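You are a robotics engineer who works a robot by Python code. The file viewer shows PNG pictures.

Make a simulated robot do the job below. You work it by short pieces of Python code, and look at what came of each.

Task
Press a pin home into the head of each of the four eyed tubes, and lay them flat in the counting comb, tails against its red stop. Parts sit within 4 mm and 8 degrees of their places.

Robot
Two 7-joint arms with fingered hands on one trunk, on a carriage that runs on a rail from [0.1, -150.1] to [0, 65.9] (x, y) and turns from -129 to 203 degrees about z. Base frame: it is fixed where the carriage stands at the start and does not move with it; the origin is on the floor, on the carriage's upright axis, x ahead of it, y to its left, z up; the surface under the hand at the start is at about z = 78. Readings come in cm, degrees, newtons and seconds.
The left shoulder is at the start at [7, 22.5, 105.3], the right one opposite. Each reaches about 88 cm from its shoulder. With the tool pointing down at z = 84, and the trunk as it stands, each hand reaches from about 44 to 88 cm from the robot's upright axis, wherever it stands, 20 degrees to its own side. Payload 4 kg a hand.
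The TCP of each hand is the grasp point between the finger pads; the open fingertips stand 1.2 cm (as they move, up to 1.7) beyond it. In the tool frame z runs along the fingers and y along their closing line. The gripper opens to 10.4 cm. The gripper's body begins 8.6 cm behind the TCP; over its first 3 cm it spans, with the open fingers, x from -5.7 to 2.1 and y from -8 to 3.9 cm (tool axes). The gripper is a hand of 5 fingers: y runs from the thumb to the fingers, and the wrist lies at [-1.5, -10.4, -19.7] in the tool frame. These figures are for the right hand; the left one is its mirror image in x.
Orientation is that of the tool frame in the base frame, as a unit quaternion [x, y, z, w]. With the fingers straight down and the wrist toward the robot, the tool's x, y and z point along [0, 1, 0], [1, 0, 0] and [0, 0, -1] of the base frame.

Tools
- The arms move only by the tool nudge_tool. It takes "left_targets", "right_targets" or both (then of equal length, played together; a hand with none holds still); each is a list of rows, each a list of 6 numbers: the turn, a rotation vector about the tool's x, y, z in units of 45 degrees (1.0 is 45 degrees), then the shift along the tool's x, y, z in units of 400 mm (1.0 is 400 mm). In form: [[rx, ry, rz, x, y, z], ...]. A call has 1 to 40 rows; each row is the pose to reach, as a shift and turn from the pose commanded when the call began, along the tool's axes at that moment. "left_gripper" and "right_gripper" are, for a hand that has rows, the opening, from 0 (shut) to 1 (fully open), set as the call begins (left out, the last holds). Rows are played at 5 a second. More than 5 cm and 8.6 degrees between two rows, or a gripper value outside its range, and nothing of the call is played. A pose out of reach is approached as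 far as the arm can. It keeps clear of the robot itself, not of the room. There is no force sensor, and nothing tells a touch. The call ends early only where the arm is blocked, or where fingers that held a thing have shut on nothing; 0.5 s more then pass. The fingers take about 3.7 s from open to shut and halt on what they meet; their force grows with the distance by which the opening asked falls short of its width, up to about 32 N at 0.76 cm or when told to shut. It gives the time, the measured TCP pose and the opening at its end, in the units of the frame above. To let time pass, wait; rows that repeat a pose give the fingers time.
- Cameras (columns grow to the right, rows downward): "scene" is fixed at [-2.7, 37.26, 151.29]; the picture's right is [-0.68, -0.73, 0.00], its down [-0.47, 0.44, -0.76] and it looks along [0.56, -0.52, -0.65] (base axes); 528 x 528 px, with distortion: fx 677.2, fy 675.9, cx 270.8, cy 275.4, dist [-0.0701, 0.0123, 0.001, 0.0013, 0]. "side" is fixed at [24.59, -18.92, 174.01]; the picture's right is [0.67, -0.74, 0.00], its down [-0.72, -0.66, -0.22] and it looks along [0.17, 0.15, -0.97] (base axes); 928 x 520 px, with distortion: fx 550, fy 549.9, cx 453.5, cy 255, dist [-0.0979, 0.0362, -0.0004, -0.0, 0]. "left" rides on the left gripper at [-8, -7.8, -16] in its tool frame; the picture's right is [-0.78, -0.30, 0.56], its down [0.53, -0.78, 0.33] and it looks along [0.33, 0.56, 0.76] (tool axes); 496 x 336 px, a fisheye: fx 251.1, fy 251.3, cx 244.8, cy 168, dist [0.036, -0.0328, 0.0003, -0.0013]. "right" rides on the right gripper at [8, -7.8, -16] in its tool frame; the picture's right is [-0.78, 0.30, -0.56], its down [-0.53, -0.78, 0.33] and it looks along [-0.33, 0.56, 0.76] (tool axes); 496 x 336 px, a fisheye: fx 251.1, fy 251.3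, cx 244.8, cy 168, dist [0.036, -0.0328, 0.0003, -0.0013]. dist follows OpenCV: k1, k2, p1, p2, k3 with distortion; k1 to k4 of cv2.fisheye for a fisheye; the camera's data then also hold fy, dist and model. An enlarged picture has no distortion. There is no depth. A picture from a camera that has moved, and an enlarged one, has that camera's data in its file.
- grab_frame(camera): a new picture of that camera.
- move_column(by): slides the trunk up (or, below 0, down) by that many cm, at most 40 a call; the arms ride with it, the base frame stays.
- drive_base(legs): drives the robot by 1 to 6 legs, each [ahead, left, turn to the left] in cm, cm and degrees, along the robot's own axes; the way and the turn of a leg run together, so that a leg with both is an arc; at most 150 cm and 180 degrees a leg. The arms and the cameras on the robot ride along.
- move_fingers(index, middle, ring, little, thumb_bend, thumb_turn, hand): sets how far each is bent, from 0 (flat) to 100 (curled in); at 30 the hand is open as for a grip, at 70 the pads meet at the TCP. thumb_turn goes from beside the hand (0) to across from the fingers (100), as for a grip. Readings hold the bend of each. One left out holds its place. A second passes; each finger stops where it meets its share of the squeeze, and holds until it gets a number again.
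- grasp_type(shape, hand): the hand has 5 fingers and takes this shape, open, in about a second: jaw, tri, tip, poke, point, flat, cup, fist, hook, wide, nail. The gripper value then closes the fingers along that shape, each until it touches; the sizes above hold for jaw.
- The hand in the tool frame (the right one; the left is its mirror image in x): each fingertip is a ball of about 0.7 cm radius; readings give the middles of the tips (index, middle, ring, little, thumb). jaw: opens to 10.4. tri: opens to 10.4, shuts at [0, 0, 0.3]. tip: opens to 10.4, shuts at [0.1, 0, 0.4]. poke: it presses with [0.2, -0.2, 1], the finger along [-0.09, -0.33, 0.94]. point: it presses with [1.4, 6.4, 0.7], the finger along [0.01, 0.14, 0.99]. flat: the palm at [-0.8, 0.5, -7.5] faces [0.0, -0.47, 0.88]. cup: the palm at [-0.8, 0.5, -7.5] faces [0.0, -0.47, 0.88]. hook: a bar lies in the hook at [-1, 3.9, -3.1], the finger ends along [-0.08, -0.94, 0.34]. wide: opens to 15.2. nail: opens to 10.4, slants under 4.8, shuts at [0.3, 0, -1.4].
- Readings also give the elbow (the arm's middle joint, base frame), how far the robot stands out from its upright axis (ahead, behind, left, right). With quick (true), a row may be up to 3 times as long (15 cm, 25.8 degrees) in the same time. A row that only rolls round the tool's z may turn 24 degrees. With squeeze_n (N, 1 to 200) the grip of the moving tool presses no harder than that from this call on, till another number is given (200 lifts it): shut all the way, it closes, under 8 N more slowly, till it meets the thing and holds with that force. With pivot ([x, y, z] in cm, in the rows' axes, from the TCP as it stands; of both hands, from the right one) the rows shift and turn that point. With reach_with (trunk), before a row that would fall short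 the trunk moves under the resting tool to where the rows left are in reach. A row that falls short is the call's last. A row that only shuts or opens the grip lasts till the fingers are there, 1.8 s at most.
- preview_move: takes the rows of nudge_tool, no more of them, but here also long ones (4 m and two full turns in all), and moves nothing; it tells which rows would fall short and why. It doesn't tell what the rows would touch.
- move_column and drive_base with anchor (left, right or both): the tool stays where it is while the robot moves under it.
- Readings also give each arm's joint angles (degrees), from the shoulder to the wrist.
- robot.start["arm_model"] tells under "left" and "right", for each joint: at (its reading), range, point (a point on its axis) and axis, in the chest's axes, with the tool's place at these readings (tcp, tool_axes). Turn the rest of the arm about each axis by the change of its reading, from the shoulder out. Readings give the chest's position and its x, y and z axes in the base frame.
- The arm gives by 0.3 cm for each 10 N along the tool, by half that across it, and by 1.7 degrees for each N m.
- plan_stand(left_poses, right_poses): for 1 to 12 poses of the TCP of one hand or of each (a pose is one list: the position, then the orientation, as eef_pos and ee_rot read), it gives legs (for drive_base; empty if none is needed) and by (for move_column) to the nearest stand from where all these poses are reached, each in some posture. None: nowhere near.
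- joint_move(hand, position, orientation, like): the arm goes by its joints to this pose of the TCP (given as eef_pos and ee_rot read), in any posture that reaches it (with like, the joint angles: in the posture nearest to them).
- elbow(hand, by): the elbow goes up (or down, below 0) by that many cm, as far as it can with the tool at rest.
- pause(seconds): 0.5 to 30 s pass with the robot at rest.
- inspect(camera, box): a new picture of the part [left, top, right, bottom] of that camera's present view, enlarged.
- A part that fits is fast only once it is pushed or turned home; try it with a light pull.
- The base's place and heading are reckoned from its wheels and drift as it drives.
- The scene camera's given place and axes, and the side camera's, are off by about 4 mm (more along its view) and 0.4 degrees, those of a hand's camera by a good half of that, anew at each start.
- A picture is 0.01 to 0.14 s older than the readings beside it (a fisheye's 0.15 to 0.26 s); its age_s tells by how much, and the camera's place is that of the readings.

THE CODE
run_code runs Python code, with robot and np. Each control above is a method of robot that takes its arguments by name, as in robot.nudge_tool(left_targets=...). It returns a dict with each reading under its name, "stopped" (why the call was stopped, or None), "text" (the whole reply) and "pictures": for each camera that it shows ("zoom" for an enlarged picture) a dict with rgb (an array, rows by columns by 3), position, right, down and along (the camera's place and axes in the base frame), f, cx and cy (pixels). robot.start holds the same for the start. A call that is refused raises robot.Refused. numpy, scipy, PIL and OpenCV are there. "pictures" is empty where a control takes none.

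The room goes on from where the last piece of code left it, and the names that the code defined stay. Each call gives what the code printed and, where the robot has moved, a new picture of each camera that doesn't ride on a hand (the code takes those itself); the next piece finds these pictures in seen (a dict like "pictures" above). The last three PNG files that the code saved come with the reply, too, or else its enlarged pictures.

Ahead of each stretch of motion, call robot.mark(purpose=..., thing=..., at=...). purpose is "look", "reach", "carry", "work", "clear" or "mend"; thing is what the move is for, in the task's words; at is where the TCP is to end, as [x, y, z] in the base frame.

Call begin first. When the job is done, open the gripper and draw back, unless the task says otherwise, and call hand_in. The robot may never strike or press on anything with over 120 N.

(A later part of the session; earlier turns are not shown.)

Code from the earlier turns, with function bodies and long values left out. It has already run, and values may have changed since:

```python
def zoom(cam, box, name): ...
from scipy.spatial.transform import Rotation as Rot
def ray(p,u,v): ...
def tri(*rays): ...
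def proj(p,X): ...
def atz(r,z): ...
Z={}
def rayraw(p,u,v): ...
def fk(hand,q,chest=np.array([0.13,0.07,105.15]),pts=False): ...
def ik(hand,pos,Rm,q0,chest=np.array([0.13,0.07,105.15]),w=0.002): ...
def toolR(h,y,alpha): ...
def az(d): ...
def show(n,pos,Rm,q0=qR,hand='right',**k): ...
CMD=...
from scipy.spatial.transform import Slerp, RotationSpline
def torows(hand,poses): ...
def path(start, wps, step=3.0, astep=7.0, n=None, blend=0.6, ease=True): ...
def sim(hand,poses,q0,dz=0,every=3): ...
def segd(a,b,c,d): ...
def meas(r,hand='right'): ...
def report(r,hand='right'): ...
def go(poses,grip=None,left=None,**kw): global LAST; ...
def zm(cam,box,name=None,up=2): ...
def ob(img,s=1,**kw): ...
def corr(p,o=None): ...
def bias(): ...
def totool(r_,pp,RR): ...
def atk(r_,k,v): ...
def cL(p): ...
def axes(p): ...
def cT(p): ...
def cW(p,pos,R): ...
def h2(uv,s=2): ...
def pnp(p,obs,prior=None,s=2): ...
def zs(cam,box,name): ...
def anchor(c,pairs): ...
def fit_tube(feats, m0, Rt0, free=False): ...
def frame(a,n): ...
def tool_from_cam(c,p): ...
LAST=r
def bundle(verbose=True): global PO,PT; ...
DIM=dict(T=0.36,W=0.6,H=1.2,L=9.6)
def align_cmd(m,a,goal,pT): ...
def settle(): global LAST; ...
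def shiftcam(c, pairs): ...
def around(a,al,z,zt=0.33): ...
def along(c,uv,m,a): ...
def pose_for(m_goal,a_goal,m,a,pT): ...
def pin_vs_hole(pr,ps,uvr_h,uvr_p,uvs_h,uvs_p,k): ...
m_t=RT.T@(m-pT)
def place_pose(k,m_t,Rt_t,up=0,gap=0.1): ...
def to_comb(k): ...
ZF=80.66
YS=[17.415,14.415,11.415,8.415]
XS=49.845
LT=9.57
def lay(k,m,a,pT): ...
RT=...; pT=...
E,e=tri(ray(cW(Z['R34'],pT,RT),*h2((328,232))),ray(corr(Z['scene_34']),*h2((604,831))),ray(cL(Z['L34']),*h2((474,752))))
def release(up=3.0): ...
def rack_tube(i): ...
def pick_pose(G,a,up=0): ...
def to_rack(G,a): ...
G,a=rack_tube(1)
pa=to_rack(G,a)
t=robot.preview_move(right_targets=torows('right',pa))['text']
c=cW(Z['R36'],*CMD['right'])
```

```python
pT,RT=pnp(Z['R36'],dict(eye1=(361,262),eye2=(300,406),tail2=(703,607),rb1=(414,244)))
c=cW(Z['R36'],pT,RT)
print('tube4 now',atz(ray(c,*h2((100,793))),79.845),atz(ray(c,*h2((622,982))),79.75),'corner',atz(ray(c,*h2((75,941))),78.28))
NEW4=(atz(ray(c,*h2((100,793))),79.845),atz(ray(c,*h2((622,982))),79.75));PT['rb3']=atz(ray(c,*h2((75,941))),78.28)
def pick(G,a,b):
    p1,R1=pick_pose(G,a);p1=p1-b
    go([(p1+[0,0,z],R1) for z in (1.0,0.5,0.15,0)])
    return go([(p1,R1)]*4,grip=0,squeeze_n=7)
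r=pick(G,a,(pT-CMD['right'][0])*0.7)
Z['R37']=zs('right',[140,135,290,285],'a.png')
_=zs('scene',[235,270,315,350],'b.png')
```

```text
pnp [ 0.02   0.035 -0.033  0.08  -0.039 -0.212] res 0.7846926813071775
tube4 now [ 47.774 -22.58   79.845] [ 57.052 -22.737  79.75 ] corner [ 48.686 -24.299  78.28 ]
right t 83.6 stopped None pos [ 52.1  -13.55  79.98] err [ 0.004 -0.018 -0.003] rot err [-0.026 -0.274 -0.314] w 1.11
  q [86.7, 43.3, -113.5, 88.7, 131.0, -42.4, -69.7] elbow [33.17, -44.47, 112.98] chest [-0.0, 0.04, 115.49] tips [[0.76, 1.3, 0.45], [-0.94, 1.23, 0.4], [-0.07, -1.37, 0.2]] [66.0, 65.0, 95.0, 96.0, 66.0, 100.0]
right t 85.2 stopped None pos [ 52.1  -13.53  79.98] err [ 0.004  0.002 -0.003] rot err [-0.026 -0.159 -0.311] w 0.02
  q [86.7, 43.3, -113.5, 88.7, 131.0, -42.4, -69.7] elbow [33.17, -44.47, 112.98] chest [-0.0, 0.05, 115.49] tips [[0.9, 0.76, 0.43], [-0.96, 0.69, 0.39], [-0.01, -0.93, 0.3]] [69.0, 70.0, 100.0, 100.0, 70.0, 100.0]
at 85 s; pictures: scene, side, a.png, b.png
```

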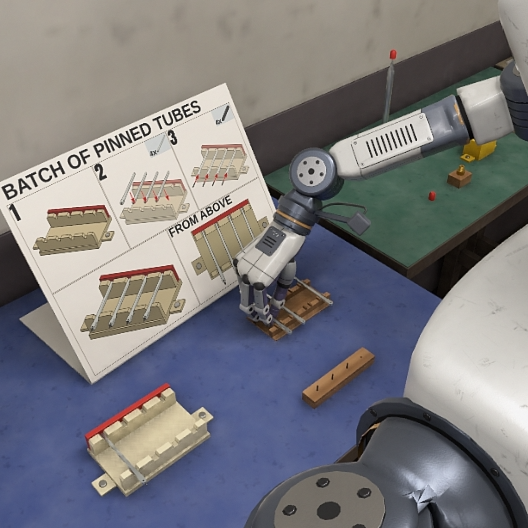

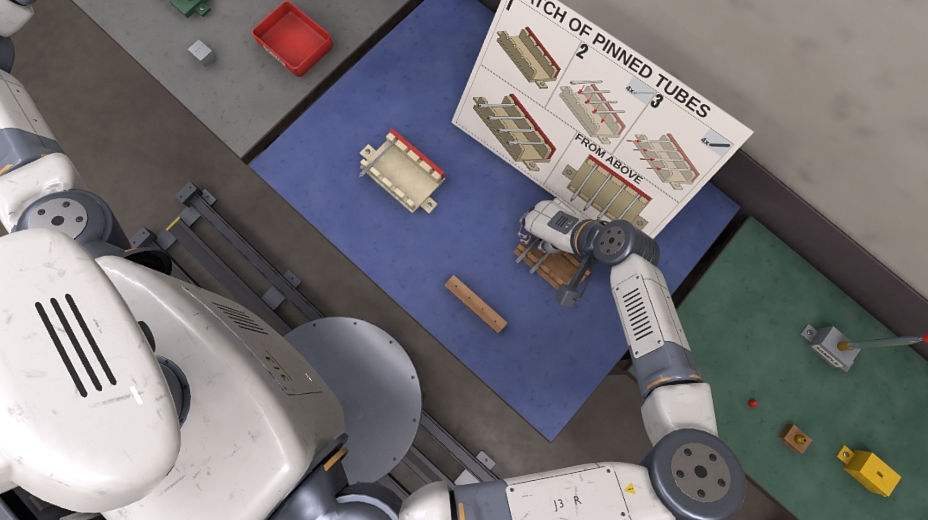

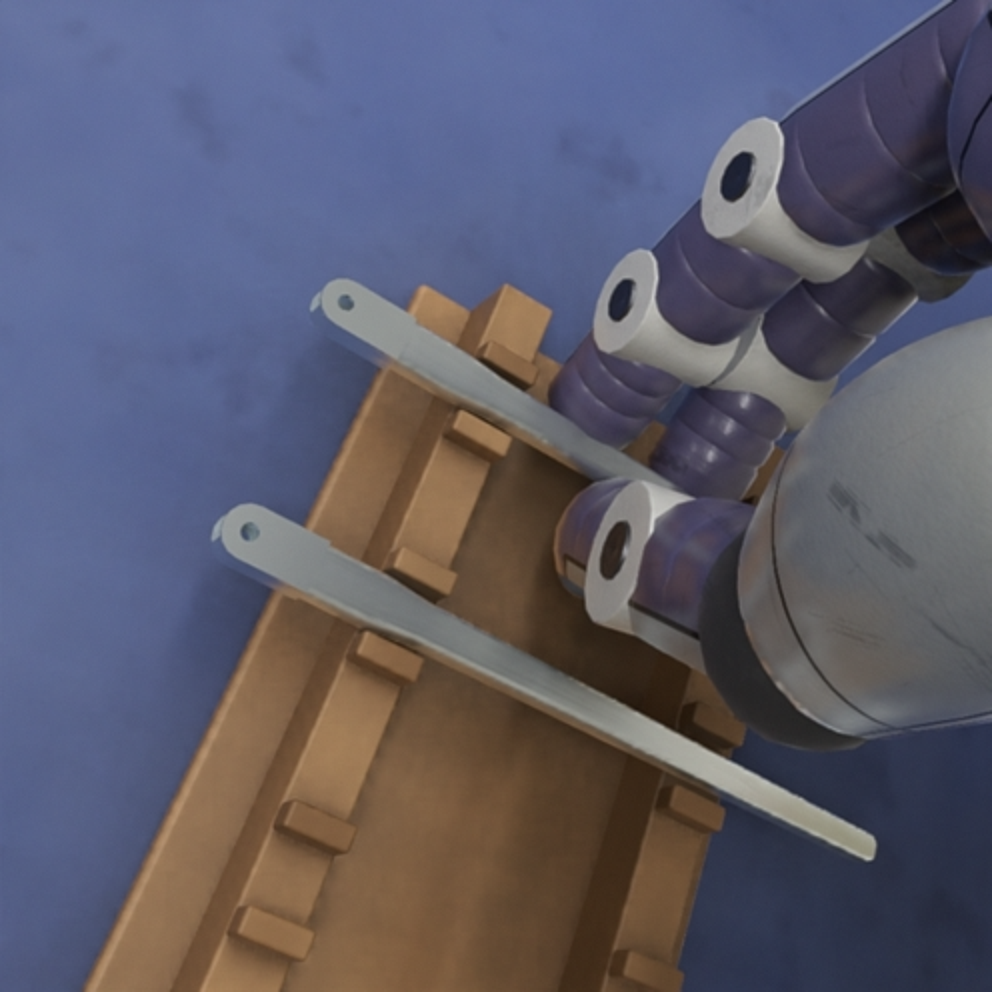

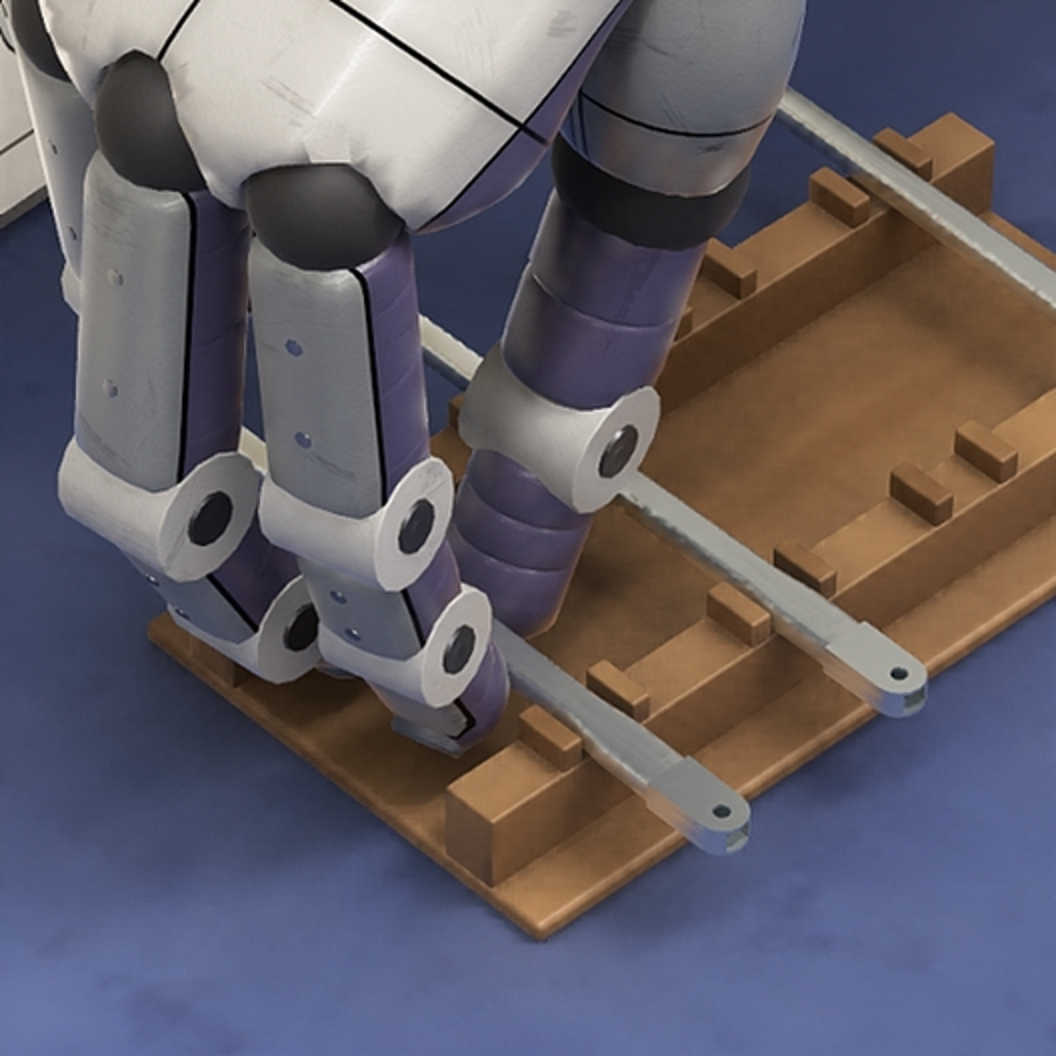

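```python
def in_hand(i,G,a):
    p1,R1=pick_pose(G,a);mm=PT['eye%d'%i]-a*0.3-[0,0,0.19]
    return R1.T@(mm-p1),R1.T@frame(a,[0,0,-1])
def to_pin(k,m_t,Rt_t):
    R1=toolR([0,0,-1],az(112),2);p1=PT['tip%d'%k]+[0,0,0.55]-R1@m_t-np.array([0.08,-0.04,-0.03])
    p0,R0_=CMD['right'];sl=Slerp([0,1],Rot.from_matrix([R0_,R1]))
    lift=[(p0+[0,0,0.3],R0_),(p0+[0,0,1.1],R0_)]
    return lift+path(lift[-1],[(p0+[-0.5,0,3.5],sl(0.03).as_matrix()),([44,p1[1]-2,87.5],sl(0.5).as_matrix()),(p1+[0.4,-0.5,2.6],sl(0.87).as_matrix()),(p1,R1)],step=2.2,astep=7)
def check_path(pa):
    print('cam',[(p_+R_@np.array([10.3,-8,-16.8])).round(1) for p_,R_ in pa[-8:]]);print('head',[(p_+R_@m_t).round(1) for p_,R_ in pa[::2]])
    t=robot.preview_move(right_targets=torows('right',pa))['text'];print(len(pa),t.split('\n')[0]);return 'every row is in reach' in t
m_t,Rt_t=in_hand(1,G,a);print(m_t,Rt_t)
pa=to_pin(3,m_t,Rt_t);q=sim('right',pa,LAST['right_joint angles'],10,3)
camok=all((c_[0]<25.5 or c_[2]>81.5) for c_ in [p_+R_@np.array([10.3,-8,-16.8]) for p_,R_ in pa]);print(camok)
if check_path(pa) and camok:
    robot.mark(purpose='carry',thing='second eyed tube',at=list(map(float,pa[-1][0])))
    r=go(pa,grip=0,squeeze_n=11);settle()
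    Z['R38']=zs('right',[140,100,300,260],'a.png')
    Z['R38_b']=zs('right',[152,150,207,205],'b.png')
    Z['scene_38']=zs('scene',[320,315,380,380],'c.png')
```

```text
[ 4.826 -0.06   0.469] [[-0.999 -0.035 -0.002]
 [-0.    -0.052  0.999]
 [-0.035  0.998  0.052]]
2 [  90.   45. -114.   92.  130.  -43.  -68.] 0.0 tcp [ 52. -14.  82.] elb [ 32. -45. 114.] wr [ 54. -25. 101.] cam [ 44. -22.  98.]
5 [  95.   58. -117.  112.  116.  -28.  -68.] 0.0 tcp [ 49. -15.  85.] elb [ 27. -50. 116.] wr [ 45. -27. 103.] cam [ 37. -25.  97.]
8 [  95.   71. -122.  127.   94.  -13.  -70.] 0.0 tcp [ 45. -16.  87.] elb [ 20. -54. 115.] wr [ 37. -30. 102.] cam [ 31. -27.  94.]
11 [ 46.  82. -82. 136.  49.  -2. -56.] 0.01 tcp [ 41. -16.  88.] elb [ 12. -56. 111.] wr [ 29. -31.  99.] cam [ 26. -28.  89.]
14 [ 29.  83. -82. 136.  62.  21. -99.] 0.0 tcp [ 37. -15.  88.] elb [ 10. -56. 110.] wr [ 23. -32.  93.] cam [ 24. -28.  83.]
16 [  25.   78.  -86.  129.   52.   32. -102.] 0.0 tcp [ 37. -15.  86.] elb [ 11. -55. 107.] wr [ 22. -32.  88.] cam [ 25. -28.  79.]
True
cam [array([ 26.8, -28.5,  91.5]), array([ 25.4, -28.8,  89.6]), array([ 24.1, -28.9,  87.6]), array([ 23.2, -28.9,  85.6]), array([ 22.5, -28.8,  83.6]), array([ 22.5, -28.7,  81.1]), array([ 23.2, -28.5,  78. ]), array([ 23.8, -28.4,  76.4])]
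head [array([ 47.3, -13.6,  80. ]), array([ 47. , -13.6,  81.7]), array([ 45.3, -14.4,  83.1]), array([ 43.3, -15.5,  83.3]), array([ 41.5, -16.5,  83.6]), array([ 39.7, -16.5,  83.7]), array([ 37.9, -15.9,  83.7]), array([ 36.7, -15.1,  83.1]), array([ 37. , -14.5,  81.2])]
17 every row is in reach
right t 89.7 stopped None pos [ 36.69 -14.62  86.04] err [ 0.025 -0.036 -0.043] rot err [0.3  0.04 0.09] w 0.02
  q [-22.3, 67.6, -30.3, 128.2, 15.7, 22.2, -69.7] elbow [3.4, -53.3, 101.57] chest [0.07, -0.04, 115.24] tips [[0.9, 0.76, 0.43], [-0.77, 0.7, 0.37], [0.0, -0.84, 0.34]] [69.0, 70.0, 100.0, 100.0, 70.0, 100.0]
right t 90.2 stopped None pos [ 36.7  -14.62  86.05] err [ 0.035 -0.036 -0.033] rot err [0.3  0.04 0.09] w 0.02
  q [-22.3, 67.7, -30.3, 128.3, 15.7, 22.1, -69.6] elbow [3.25, -53.51, 101.81] chest [0.06, -0.04, 115.24] tips [[0.9, 0.76, 0.43], [-0.77, 0.7, 0.37], [0.0, -0.84, 0.34]] [69.0, 70.0, 100.0, 100.0, 70.0, 100.0]
at 90 s; pictures: scene, side, a.png, b.png, c.png
```

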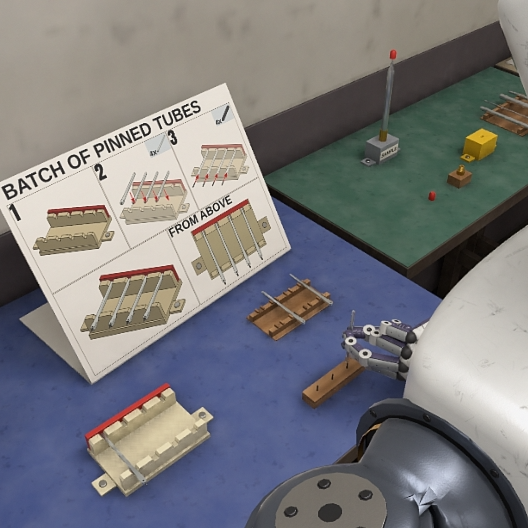

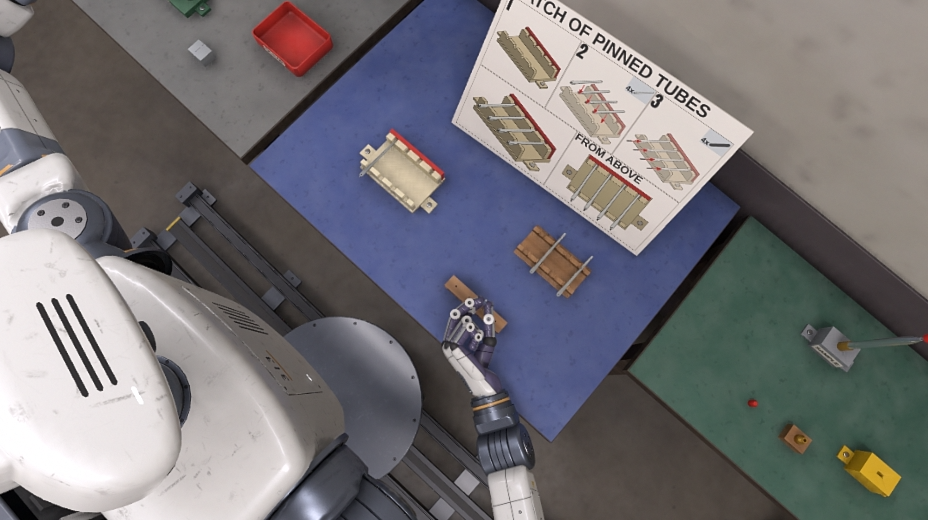

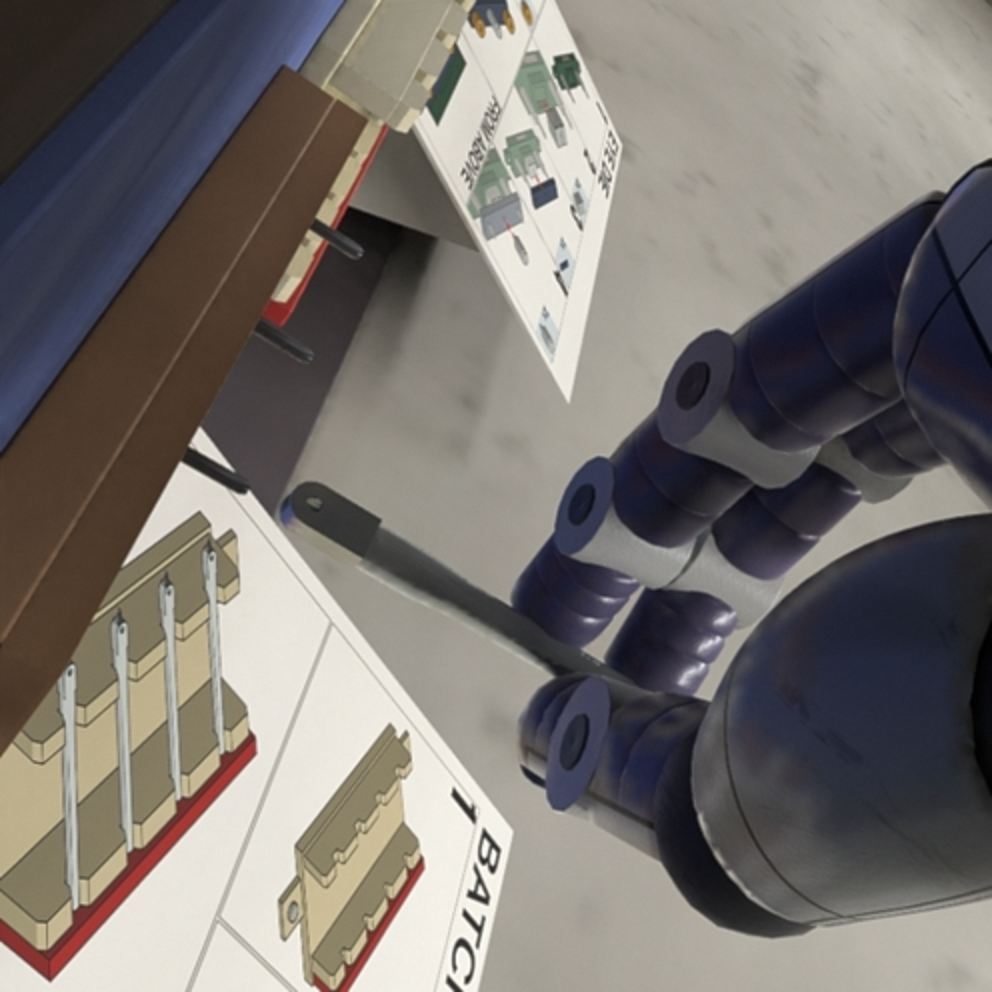

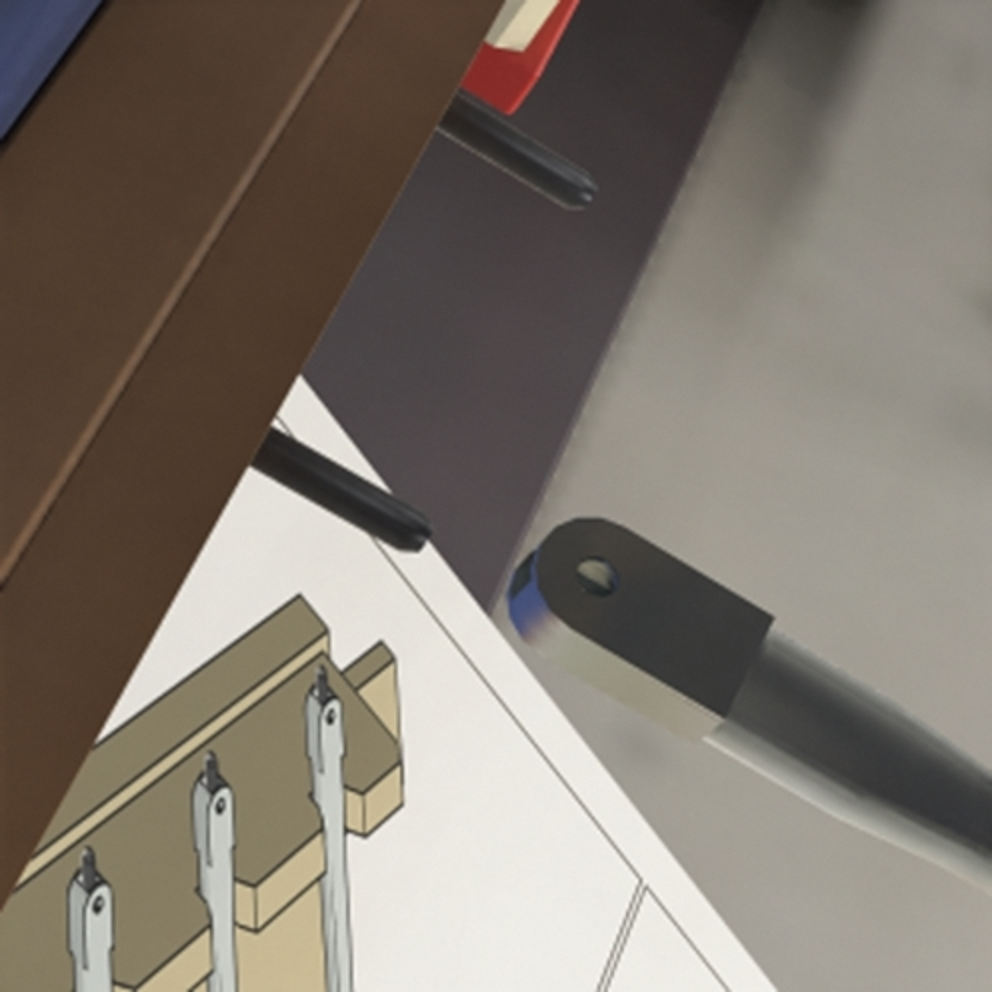

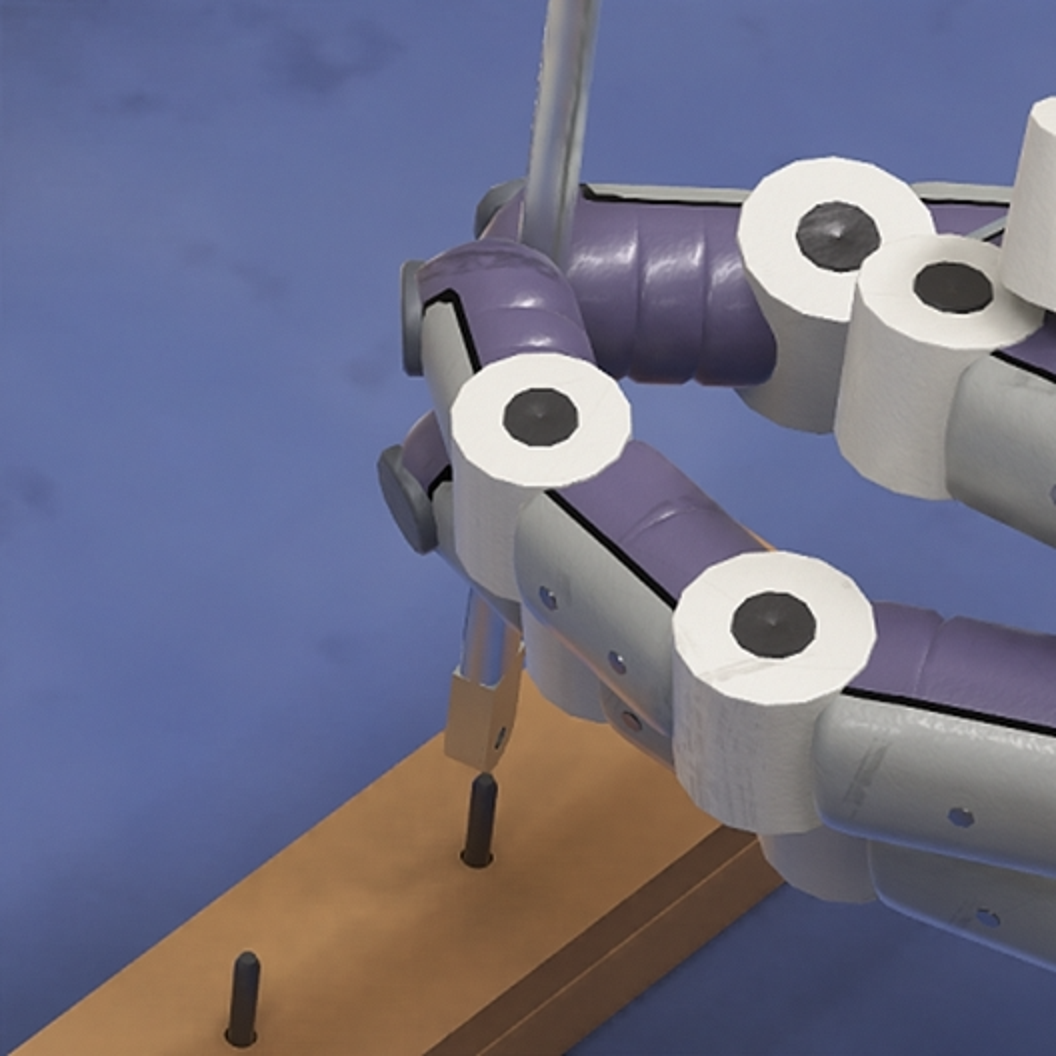

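```python
PT['eye4']=np.array(NEW4[0],float);PT['tail4']=np.array(NEW4[1],float)
Z['scene_39']=zs('scene',[310,285,400,380],'s39.png')
Z['R39']=zs('right',[140,100,300,260],'r39.png')
Z['R39_b']=zs('right',[152,150,207,205],'r39b.png')
print(DIM)
```

```text
{'T': np.float64(0.3772487678468399), 'W': np.float64(0.6232362848703984), 'H': np.float64(1.193879551281767), 'L': 9.6}
at 90 s; pictures: s39.png, r39.png, r39b.png
```

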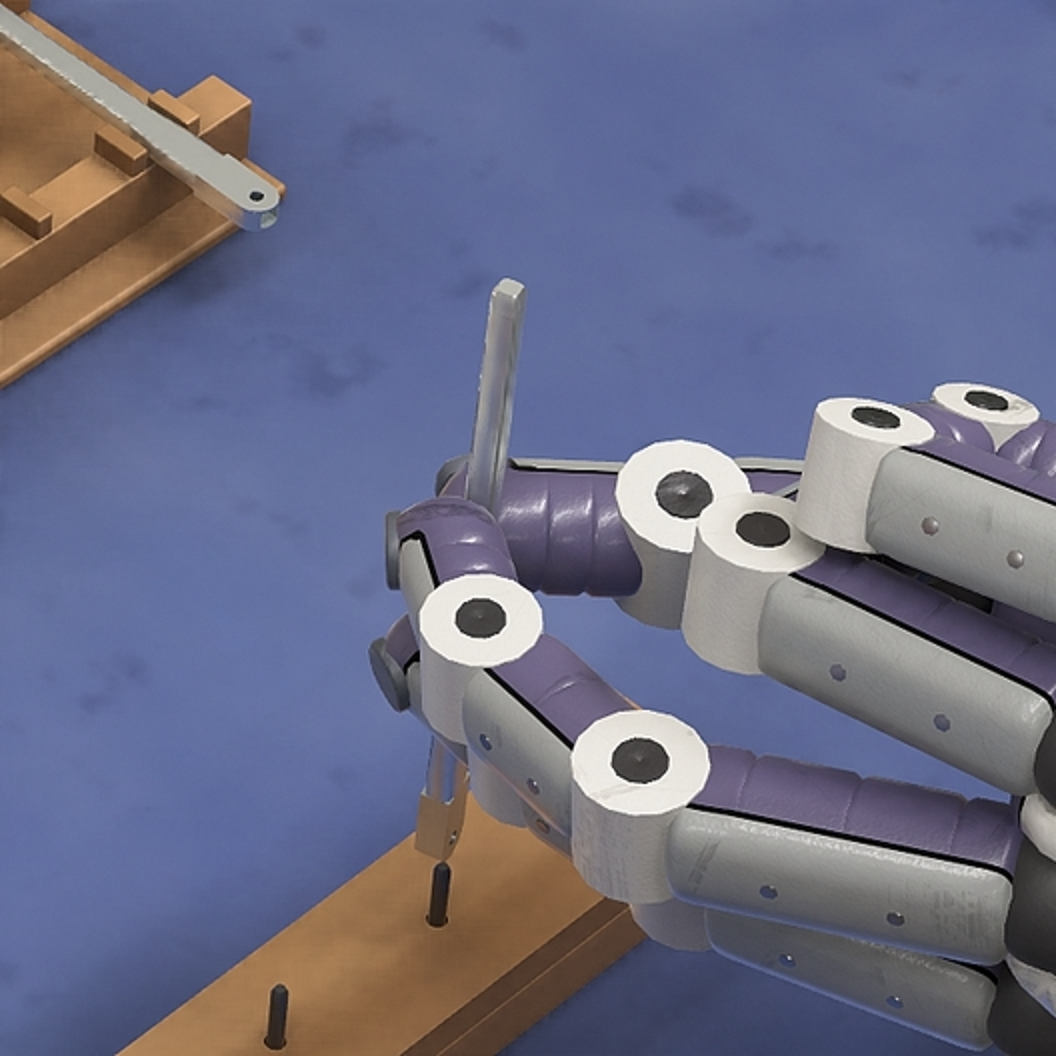

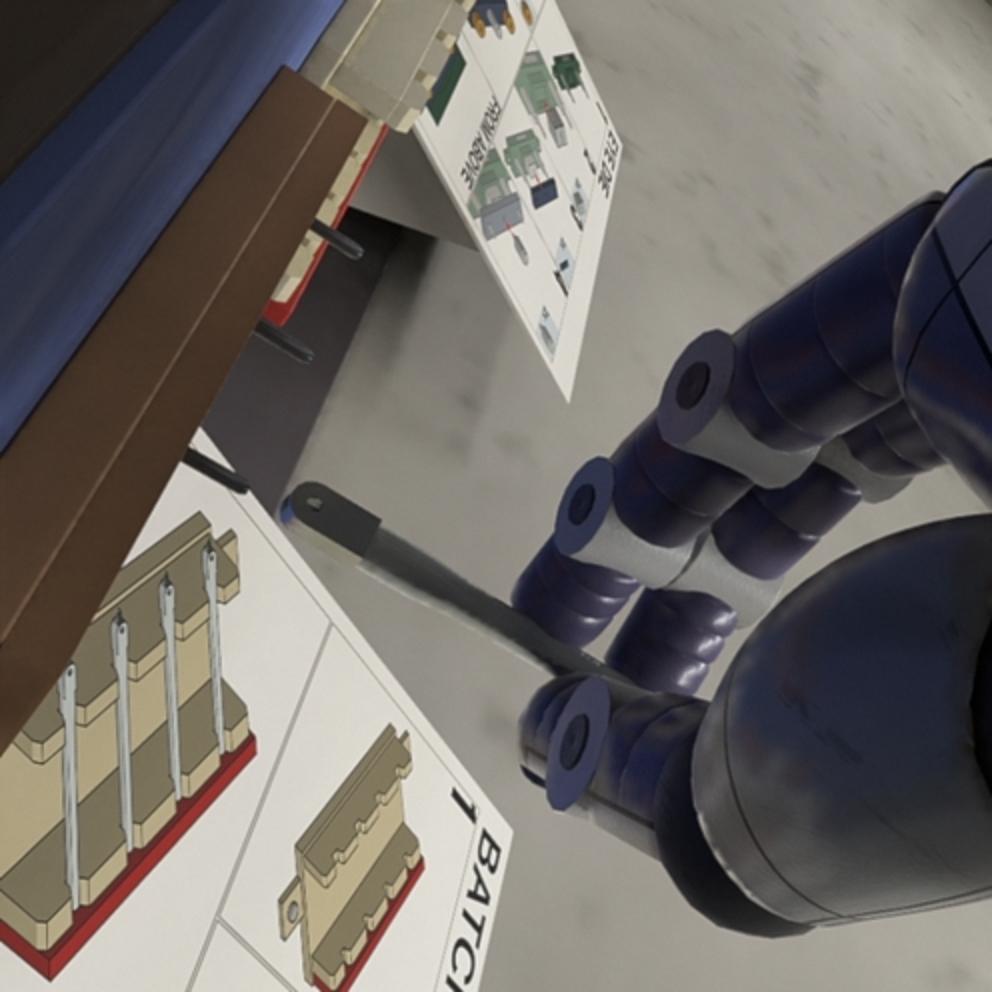

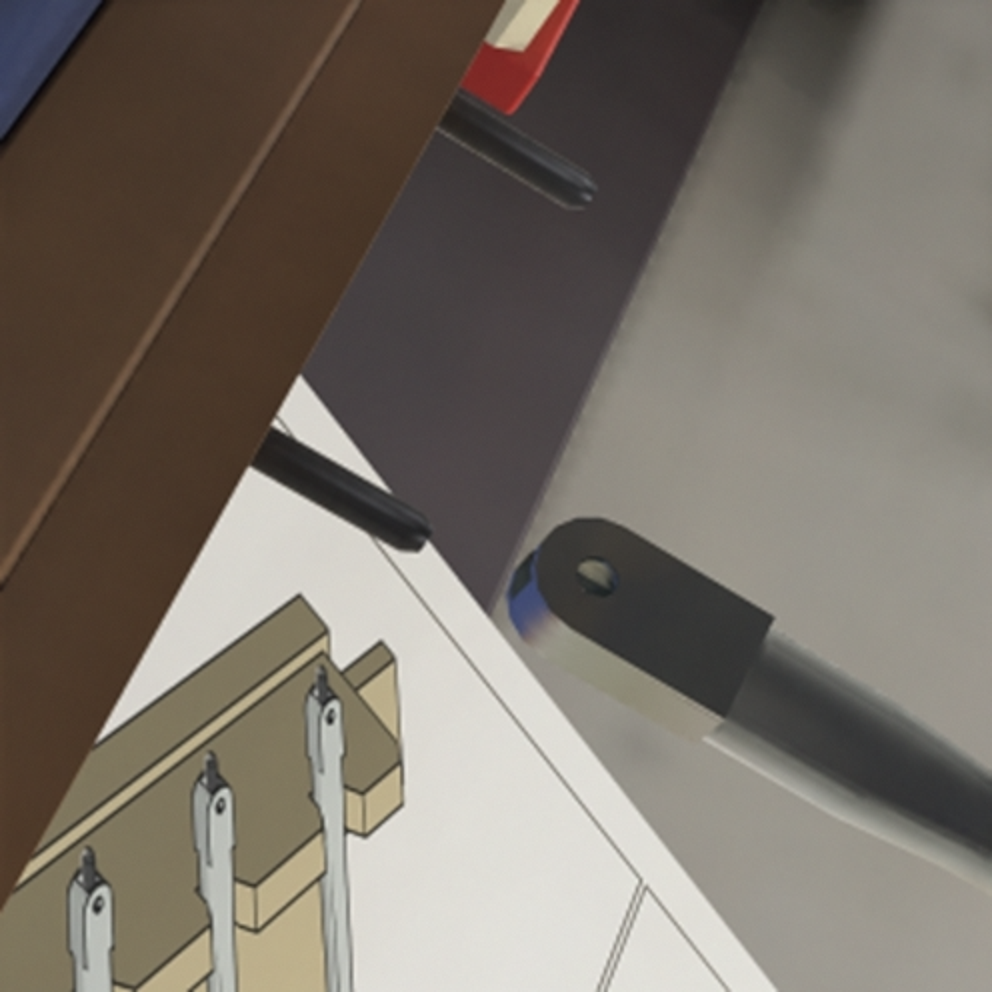

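```python
pT,RT=pnp(Z['R38'],dict(tip3=(248,489),tip2=(313,358),tip1=(361,254),redR=(281,326),c2=(368,121)))
cr=shiftcam(cW(Z['R38_b'],pT,RT),[(PT['tip3'],(426,540))])
cr0=shiftcam(cW(Z['R38'],pT,RT),[(PT['tip3'],(248,489))])
cs=shiftcam(corr(Z['scene_38']),[(PT['tip3'],(485,779)),(PT['h3'],(477,858))])
cs2=shiftcam(corr(Z['scene_39']),[(PT['tip3'],(442,865)),(PT['h3'],(437,919))])
feats=[(cr,'eye',-1,(597,576)),(cr,'cor',(-1,1),(775,616)),(cr,'cor',(-1,-1),(727,717)),(cr,'cor',(1,-1),(701,742)),(cr0,'line',0,(490,622)),
(cs,'cor',(1,1),(453,672)),(cs,'cor',(-1,1),(495,689)),(cs,'cor',(-1,-1),(523,645)),(cs2,'tail',0,(509,286)),(cs2,'eye',-1,(454,839))]
m,Rt=fit_tube(feats,PT['tip3']+[0,0,.5],frame([0,0,1],az(20)))
print(m-PT['tip3'], pT-CMD['right'][0])
print('in hand',RT.T@(m-pT),RT.T@Rt[:,0],' expected',m_t,Rt_t[:,0])
```

```text
pnp [ 0.054 -0.021 -0.067  0.257 -0.132  0.018] res 0.7989314835713515
shift [-0.011  0.011 -0.004] [array([0., 0.])]
shift [-0.005  0.004  0.005] [array([-0., -0.])]
shift [0.01  0.004 0.003] [array([-0.3, -0.2]), array([ 0.1, -0.1])]
shift [-0.005  0.009 -0.009] [array([-0.3, -0.1]), array([ 0.2, -0.1])]
res [ 1.  -0.2  0.3  1.5  0.1 -0.2 -1.8 -0.   2.4  0.3  0.9 -0.5  0.6  0.6 -0.4  0.  -0.2 -0.8 -0.6] 
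mouth [ 37.003 -14.348  81.17 ] axis [ 0.002 -0.022  1.   ] n [0.953 0.304 0.005]
[-0.043  0.22   0.506] [ 0.054 -0.021 -0.067]
in hand [4.834 0.117 0.51 ] [-0.999 -0.018 -0.037]  expected [ 4.826 -0.06   0.469] [-0.999 -0.    -0.035]
at 90 s; pictures: none, as the robot has not moved
```

```python
m_t=RT.T@(m-pT);Rt_t=RT.T@Rt
pn,Rn=align_cmd(m,Rt[:,0],PT['tip3']+[0,0,0.12],pT)
robot.mark(purpose='work',thing='pin into the head of the eyed tube',at=list(map(float,pn)))
go([(pn+[0,0,0.12],Rn),(pn,Rn)]);settle()
Z['scene_40']=zs('scene',[330,345,370,385],'s40.png')
Z['R40']=zs('right',[140,100,300,260],'r40.png')
Z['R40_b']=zs('right',[152,150,207,205],'r40b.png')
```

```text
right t 90.9 stopped None pos [ 36.76 -14.64  85.66] err [ 0.062  0.057 -0.041] rot err [ 0.072  0.202 -0.047] w 0.02
  q [-22.2, 68.0, -30.4, 128.3, 15.3, 21.1, -69.9] elbow [3.55, -53.54, 102.08] chest [0.06, -0.04, 115.24] tips [[0.9, 0.76, 0.43], [-0.77, 0.7, 0.37], [0.0, -0.84, 0.34]] [69.0, 70.0, 100.0, 100.0, 70.0, 100.0]
right t 91.4 stopped None pos [ 36.77 -14.63  85.67] err [ 0.072  0.067 -0.031] rot err [ 0.072  0.202 -0.047] w 0.02
  q [-22.2, 68.0, -30.4, 128.3, 15.3, 21.1, -69.8] elbow [3.55, -53.54, 102.08] chest [0.06, -0.04, 115.24] tips [[0.9, 0.76, 0.43], [-0.77, 0.7, 0.37], [0.0, -0.84, 0.34]] [69.0, 70.0, 100.0, 100.0, 70.0, 100.0]
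at 91 s; pictures: scene, side, s40.png, r40.png, r40b.png
```

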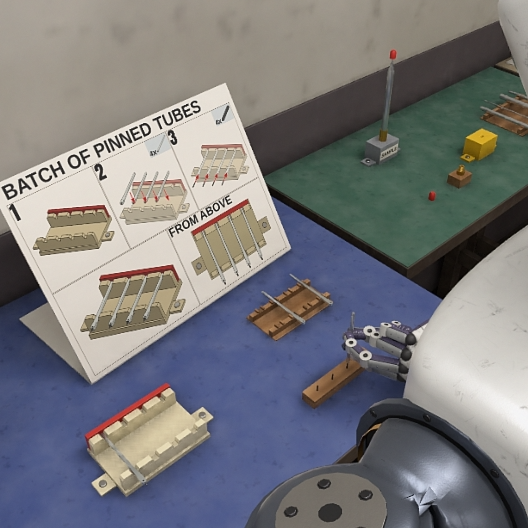

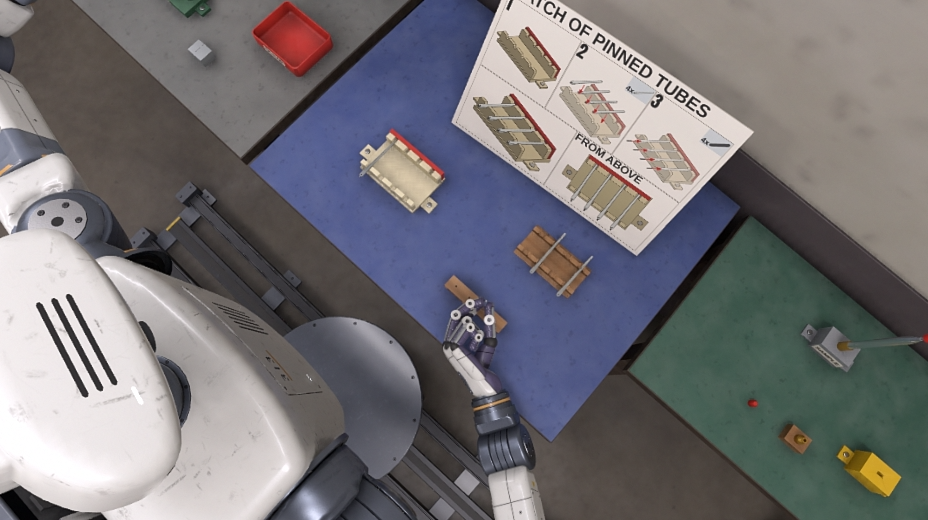

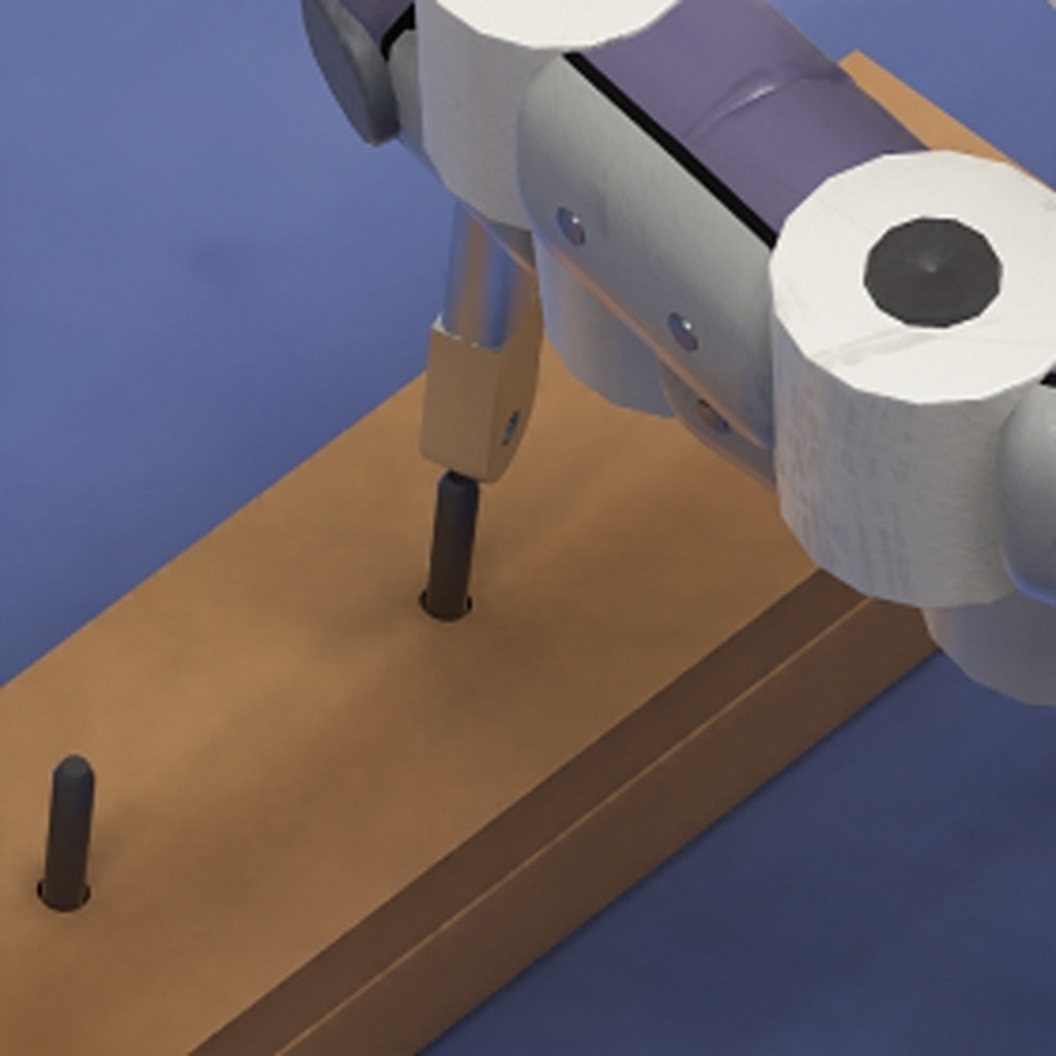

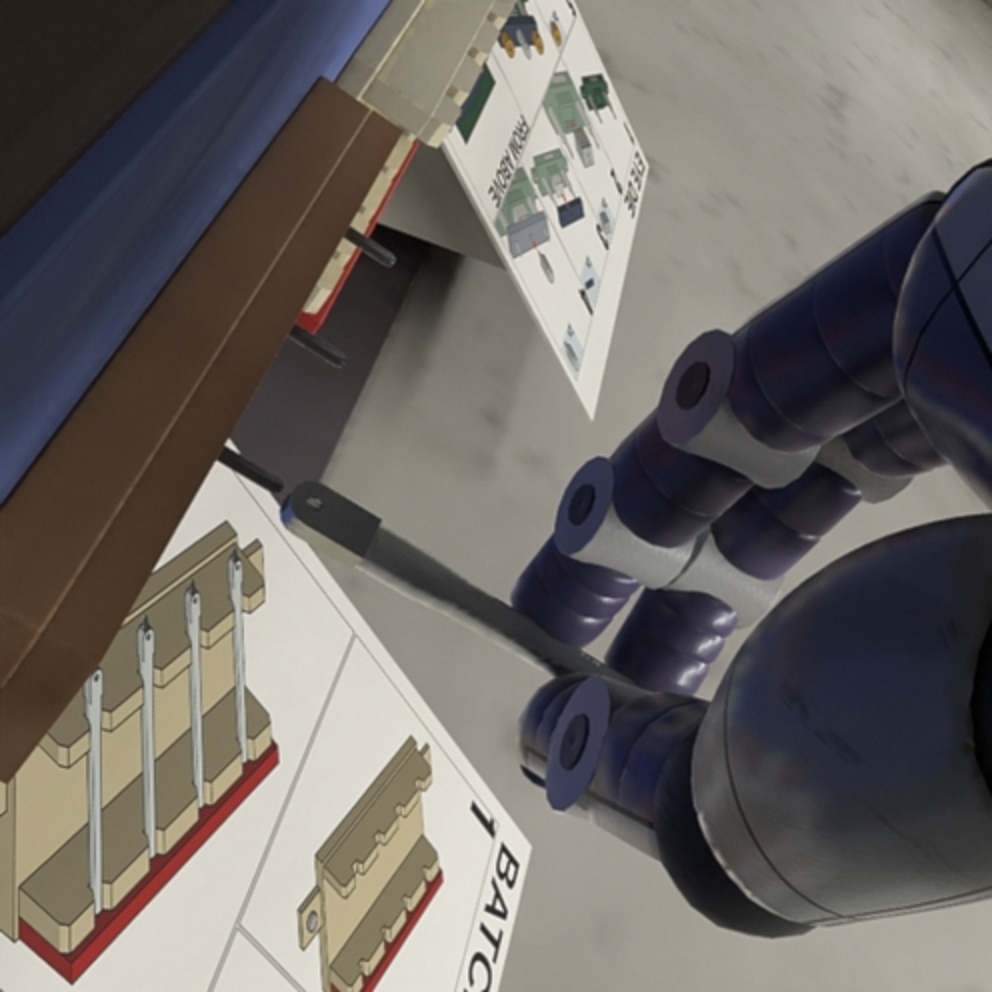

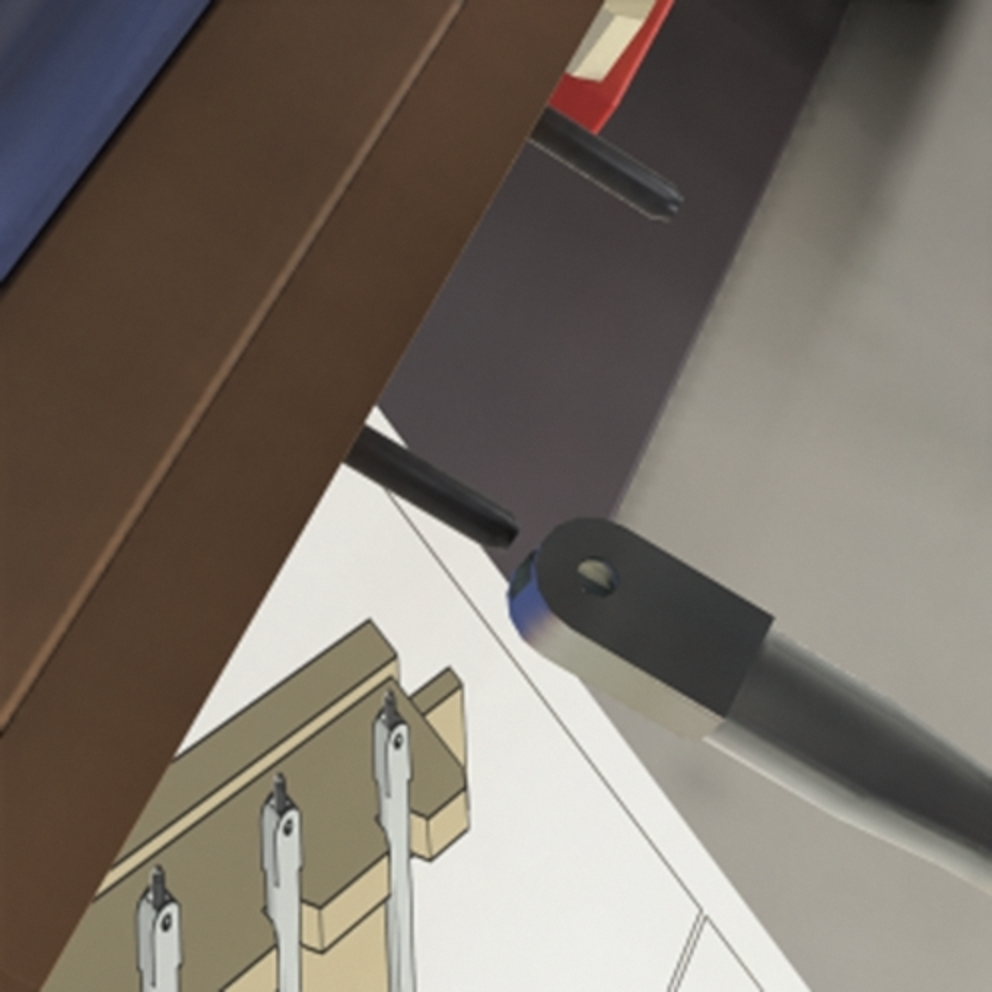

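```python
pT,RT=pnp(Z['R40'],dict(tip3=(281,488),tip2=(345,363),tip1=(394,262),redR=(313,333),c2=(403,128)))
cr=shiftcam(cW(Z['R40_b'],pT,RT),[(PT['tip3'],(513,536))])
cr0=shiftcam(cW(Z['R40'],pT,RT),[(PT['tip3'],(281,488))])
cs=shiftcam(corr(Z['scene_40']),[(PT['tip3'],(459,480)),(PT['h3'],(446,603)),(PT['tip2'],(74,767)),(PT['h2'],(64,893))])
feats=[(cr,'eye',-1,(597,576)),(cr,'cor',(-1,1),(775,616)),(cr,'cor',(-1,-1),(727,717)),(cr,'cor',(1,-1),(701,742)),(cr0,'line',0,(490,622)),
(cs,'cor',(1,1),(432,327)),(cs,'cor',(-1,1),(499,351)),(cs,'eye',-1,(511,427))]
m,Rt=fit_tube(feats,PT['tip3']+[0,0,.1],frame([0,0,1],az(20)))
print(m-PT['tip3'], pT-CMD['right'][0], pT+RT@m_t-PT['tip3'])
print(proj(cr,m)*2, proj(cr,PT['h3'])*2)
```

```text
pnp [ 0.085 -0.02  -0.044  0.121  0.006 -0.275] res 0.656591851845377
shift [ 0.005 -0.004 -0.003] [array([ 0., -0.])]
shift [ 0.004 -0.005  0.007] [array([-0., -0.])]
shift [ 0.009 -0.001  0.006] [array([-0.3,  1.5]), array([ 0.4, -0.9]), array([-0.9, -0.3]), array([ 0.1, -1.2])]
res [ 0.8  0.   0.6  1.6  0.2  0.4 -1.7  0.2  2.2  0.5 -0.  -0.3  0.8 -0.3  0.8] 
mouth [ 37.031 -14.65   80.796] axis [0.004 0.005 1.   ] n [ 0.951  0.31  -0.005]
[-0.015 -0.082  0.133] [ 0.085 -0.02  -0.044] [ 0.02  -0.012  0.142]
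[531.994 557.944] [332.148 427.431]
at 91 s; pictures: none, as the robot has not moved
```

```python
p0,R1=CMD['right'];p0=p0+np.array([0.01,0.06,0])
robot.mark(purpose='work',thing='pin into the head of the eyed tube',at=list(map(float,p0-[0,0,0.6])))
go([(p0-[0,0,z],R1) for z in (0.02,0.12,0.25,0.42,0.6)])
Z['scene_41']=zs('scene',[330,345,370,385],'s41.png')
Z['R41_b']=zs('right',[152,150,207,205],'r41b.png')
```

```text
right t 92.8 stopped None pos [ 36.57 -14.59  85.03] err [-0.138  0.047 -0.071] rot err [ 0.103  0.042 -0.045] w 0.02
  q [-21.4, 67.2, -31.5, 127.3, 14.4, 21.5, -69.7] elbow [3.76, -53.26, 101.39] chest [0.05, -0.04, 115.24] tips [[0.9, 0.76, 0.43], [-0.77, 0.7, 0.37], [0.0, -0.84, 0.34]] [69.0, 70.0, 100.0, 100.0, 70.0, 100.0]
at 93 s; pictures: scene, side, s41.png, r41b.png
```

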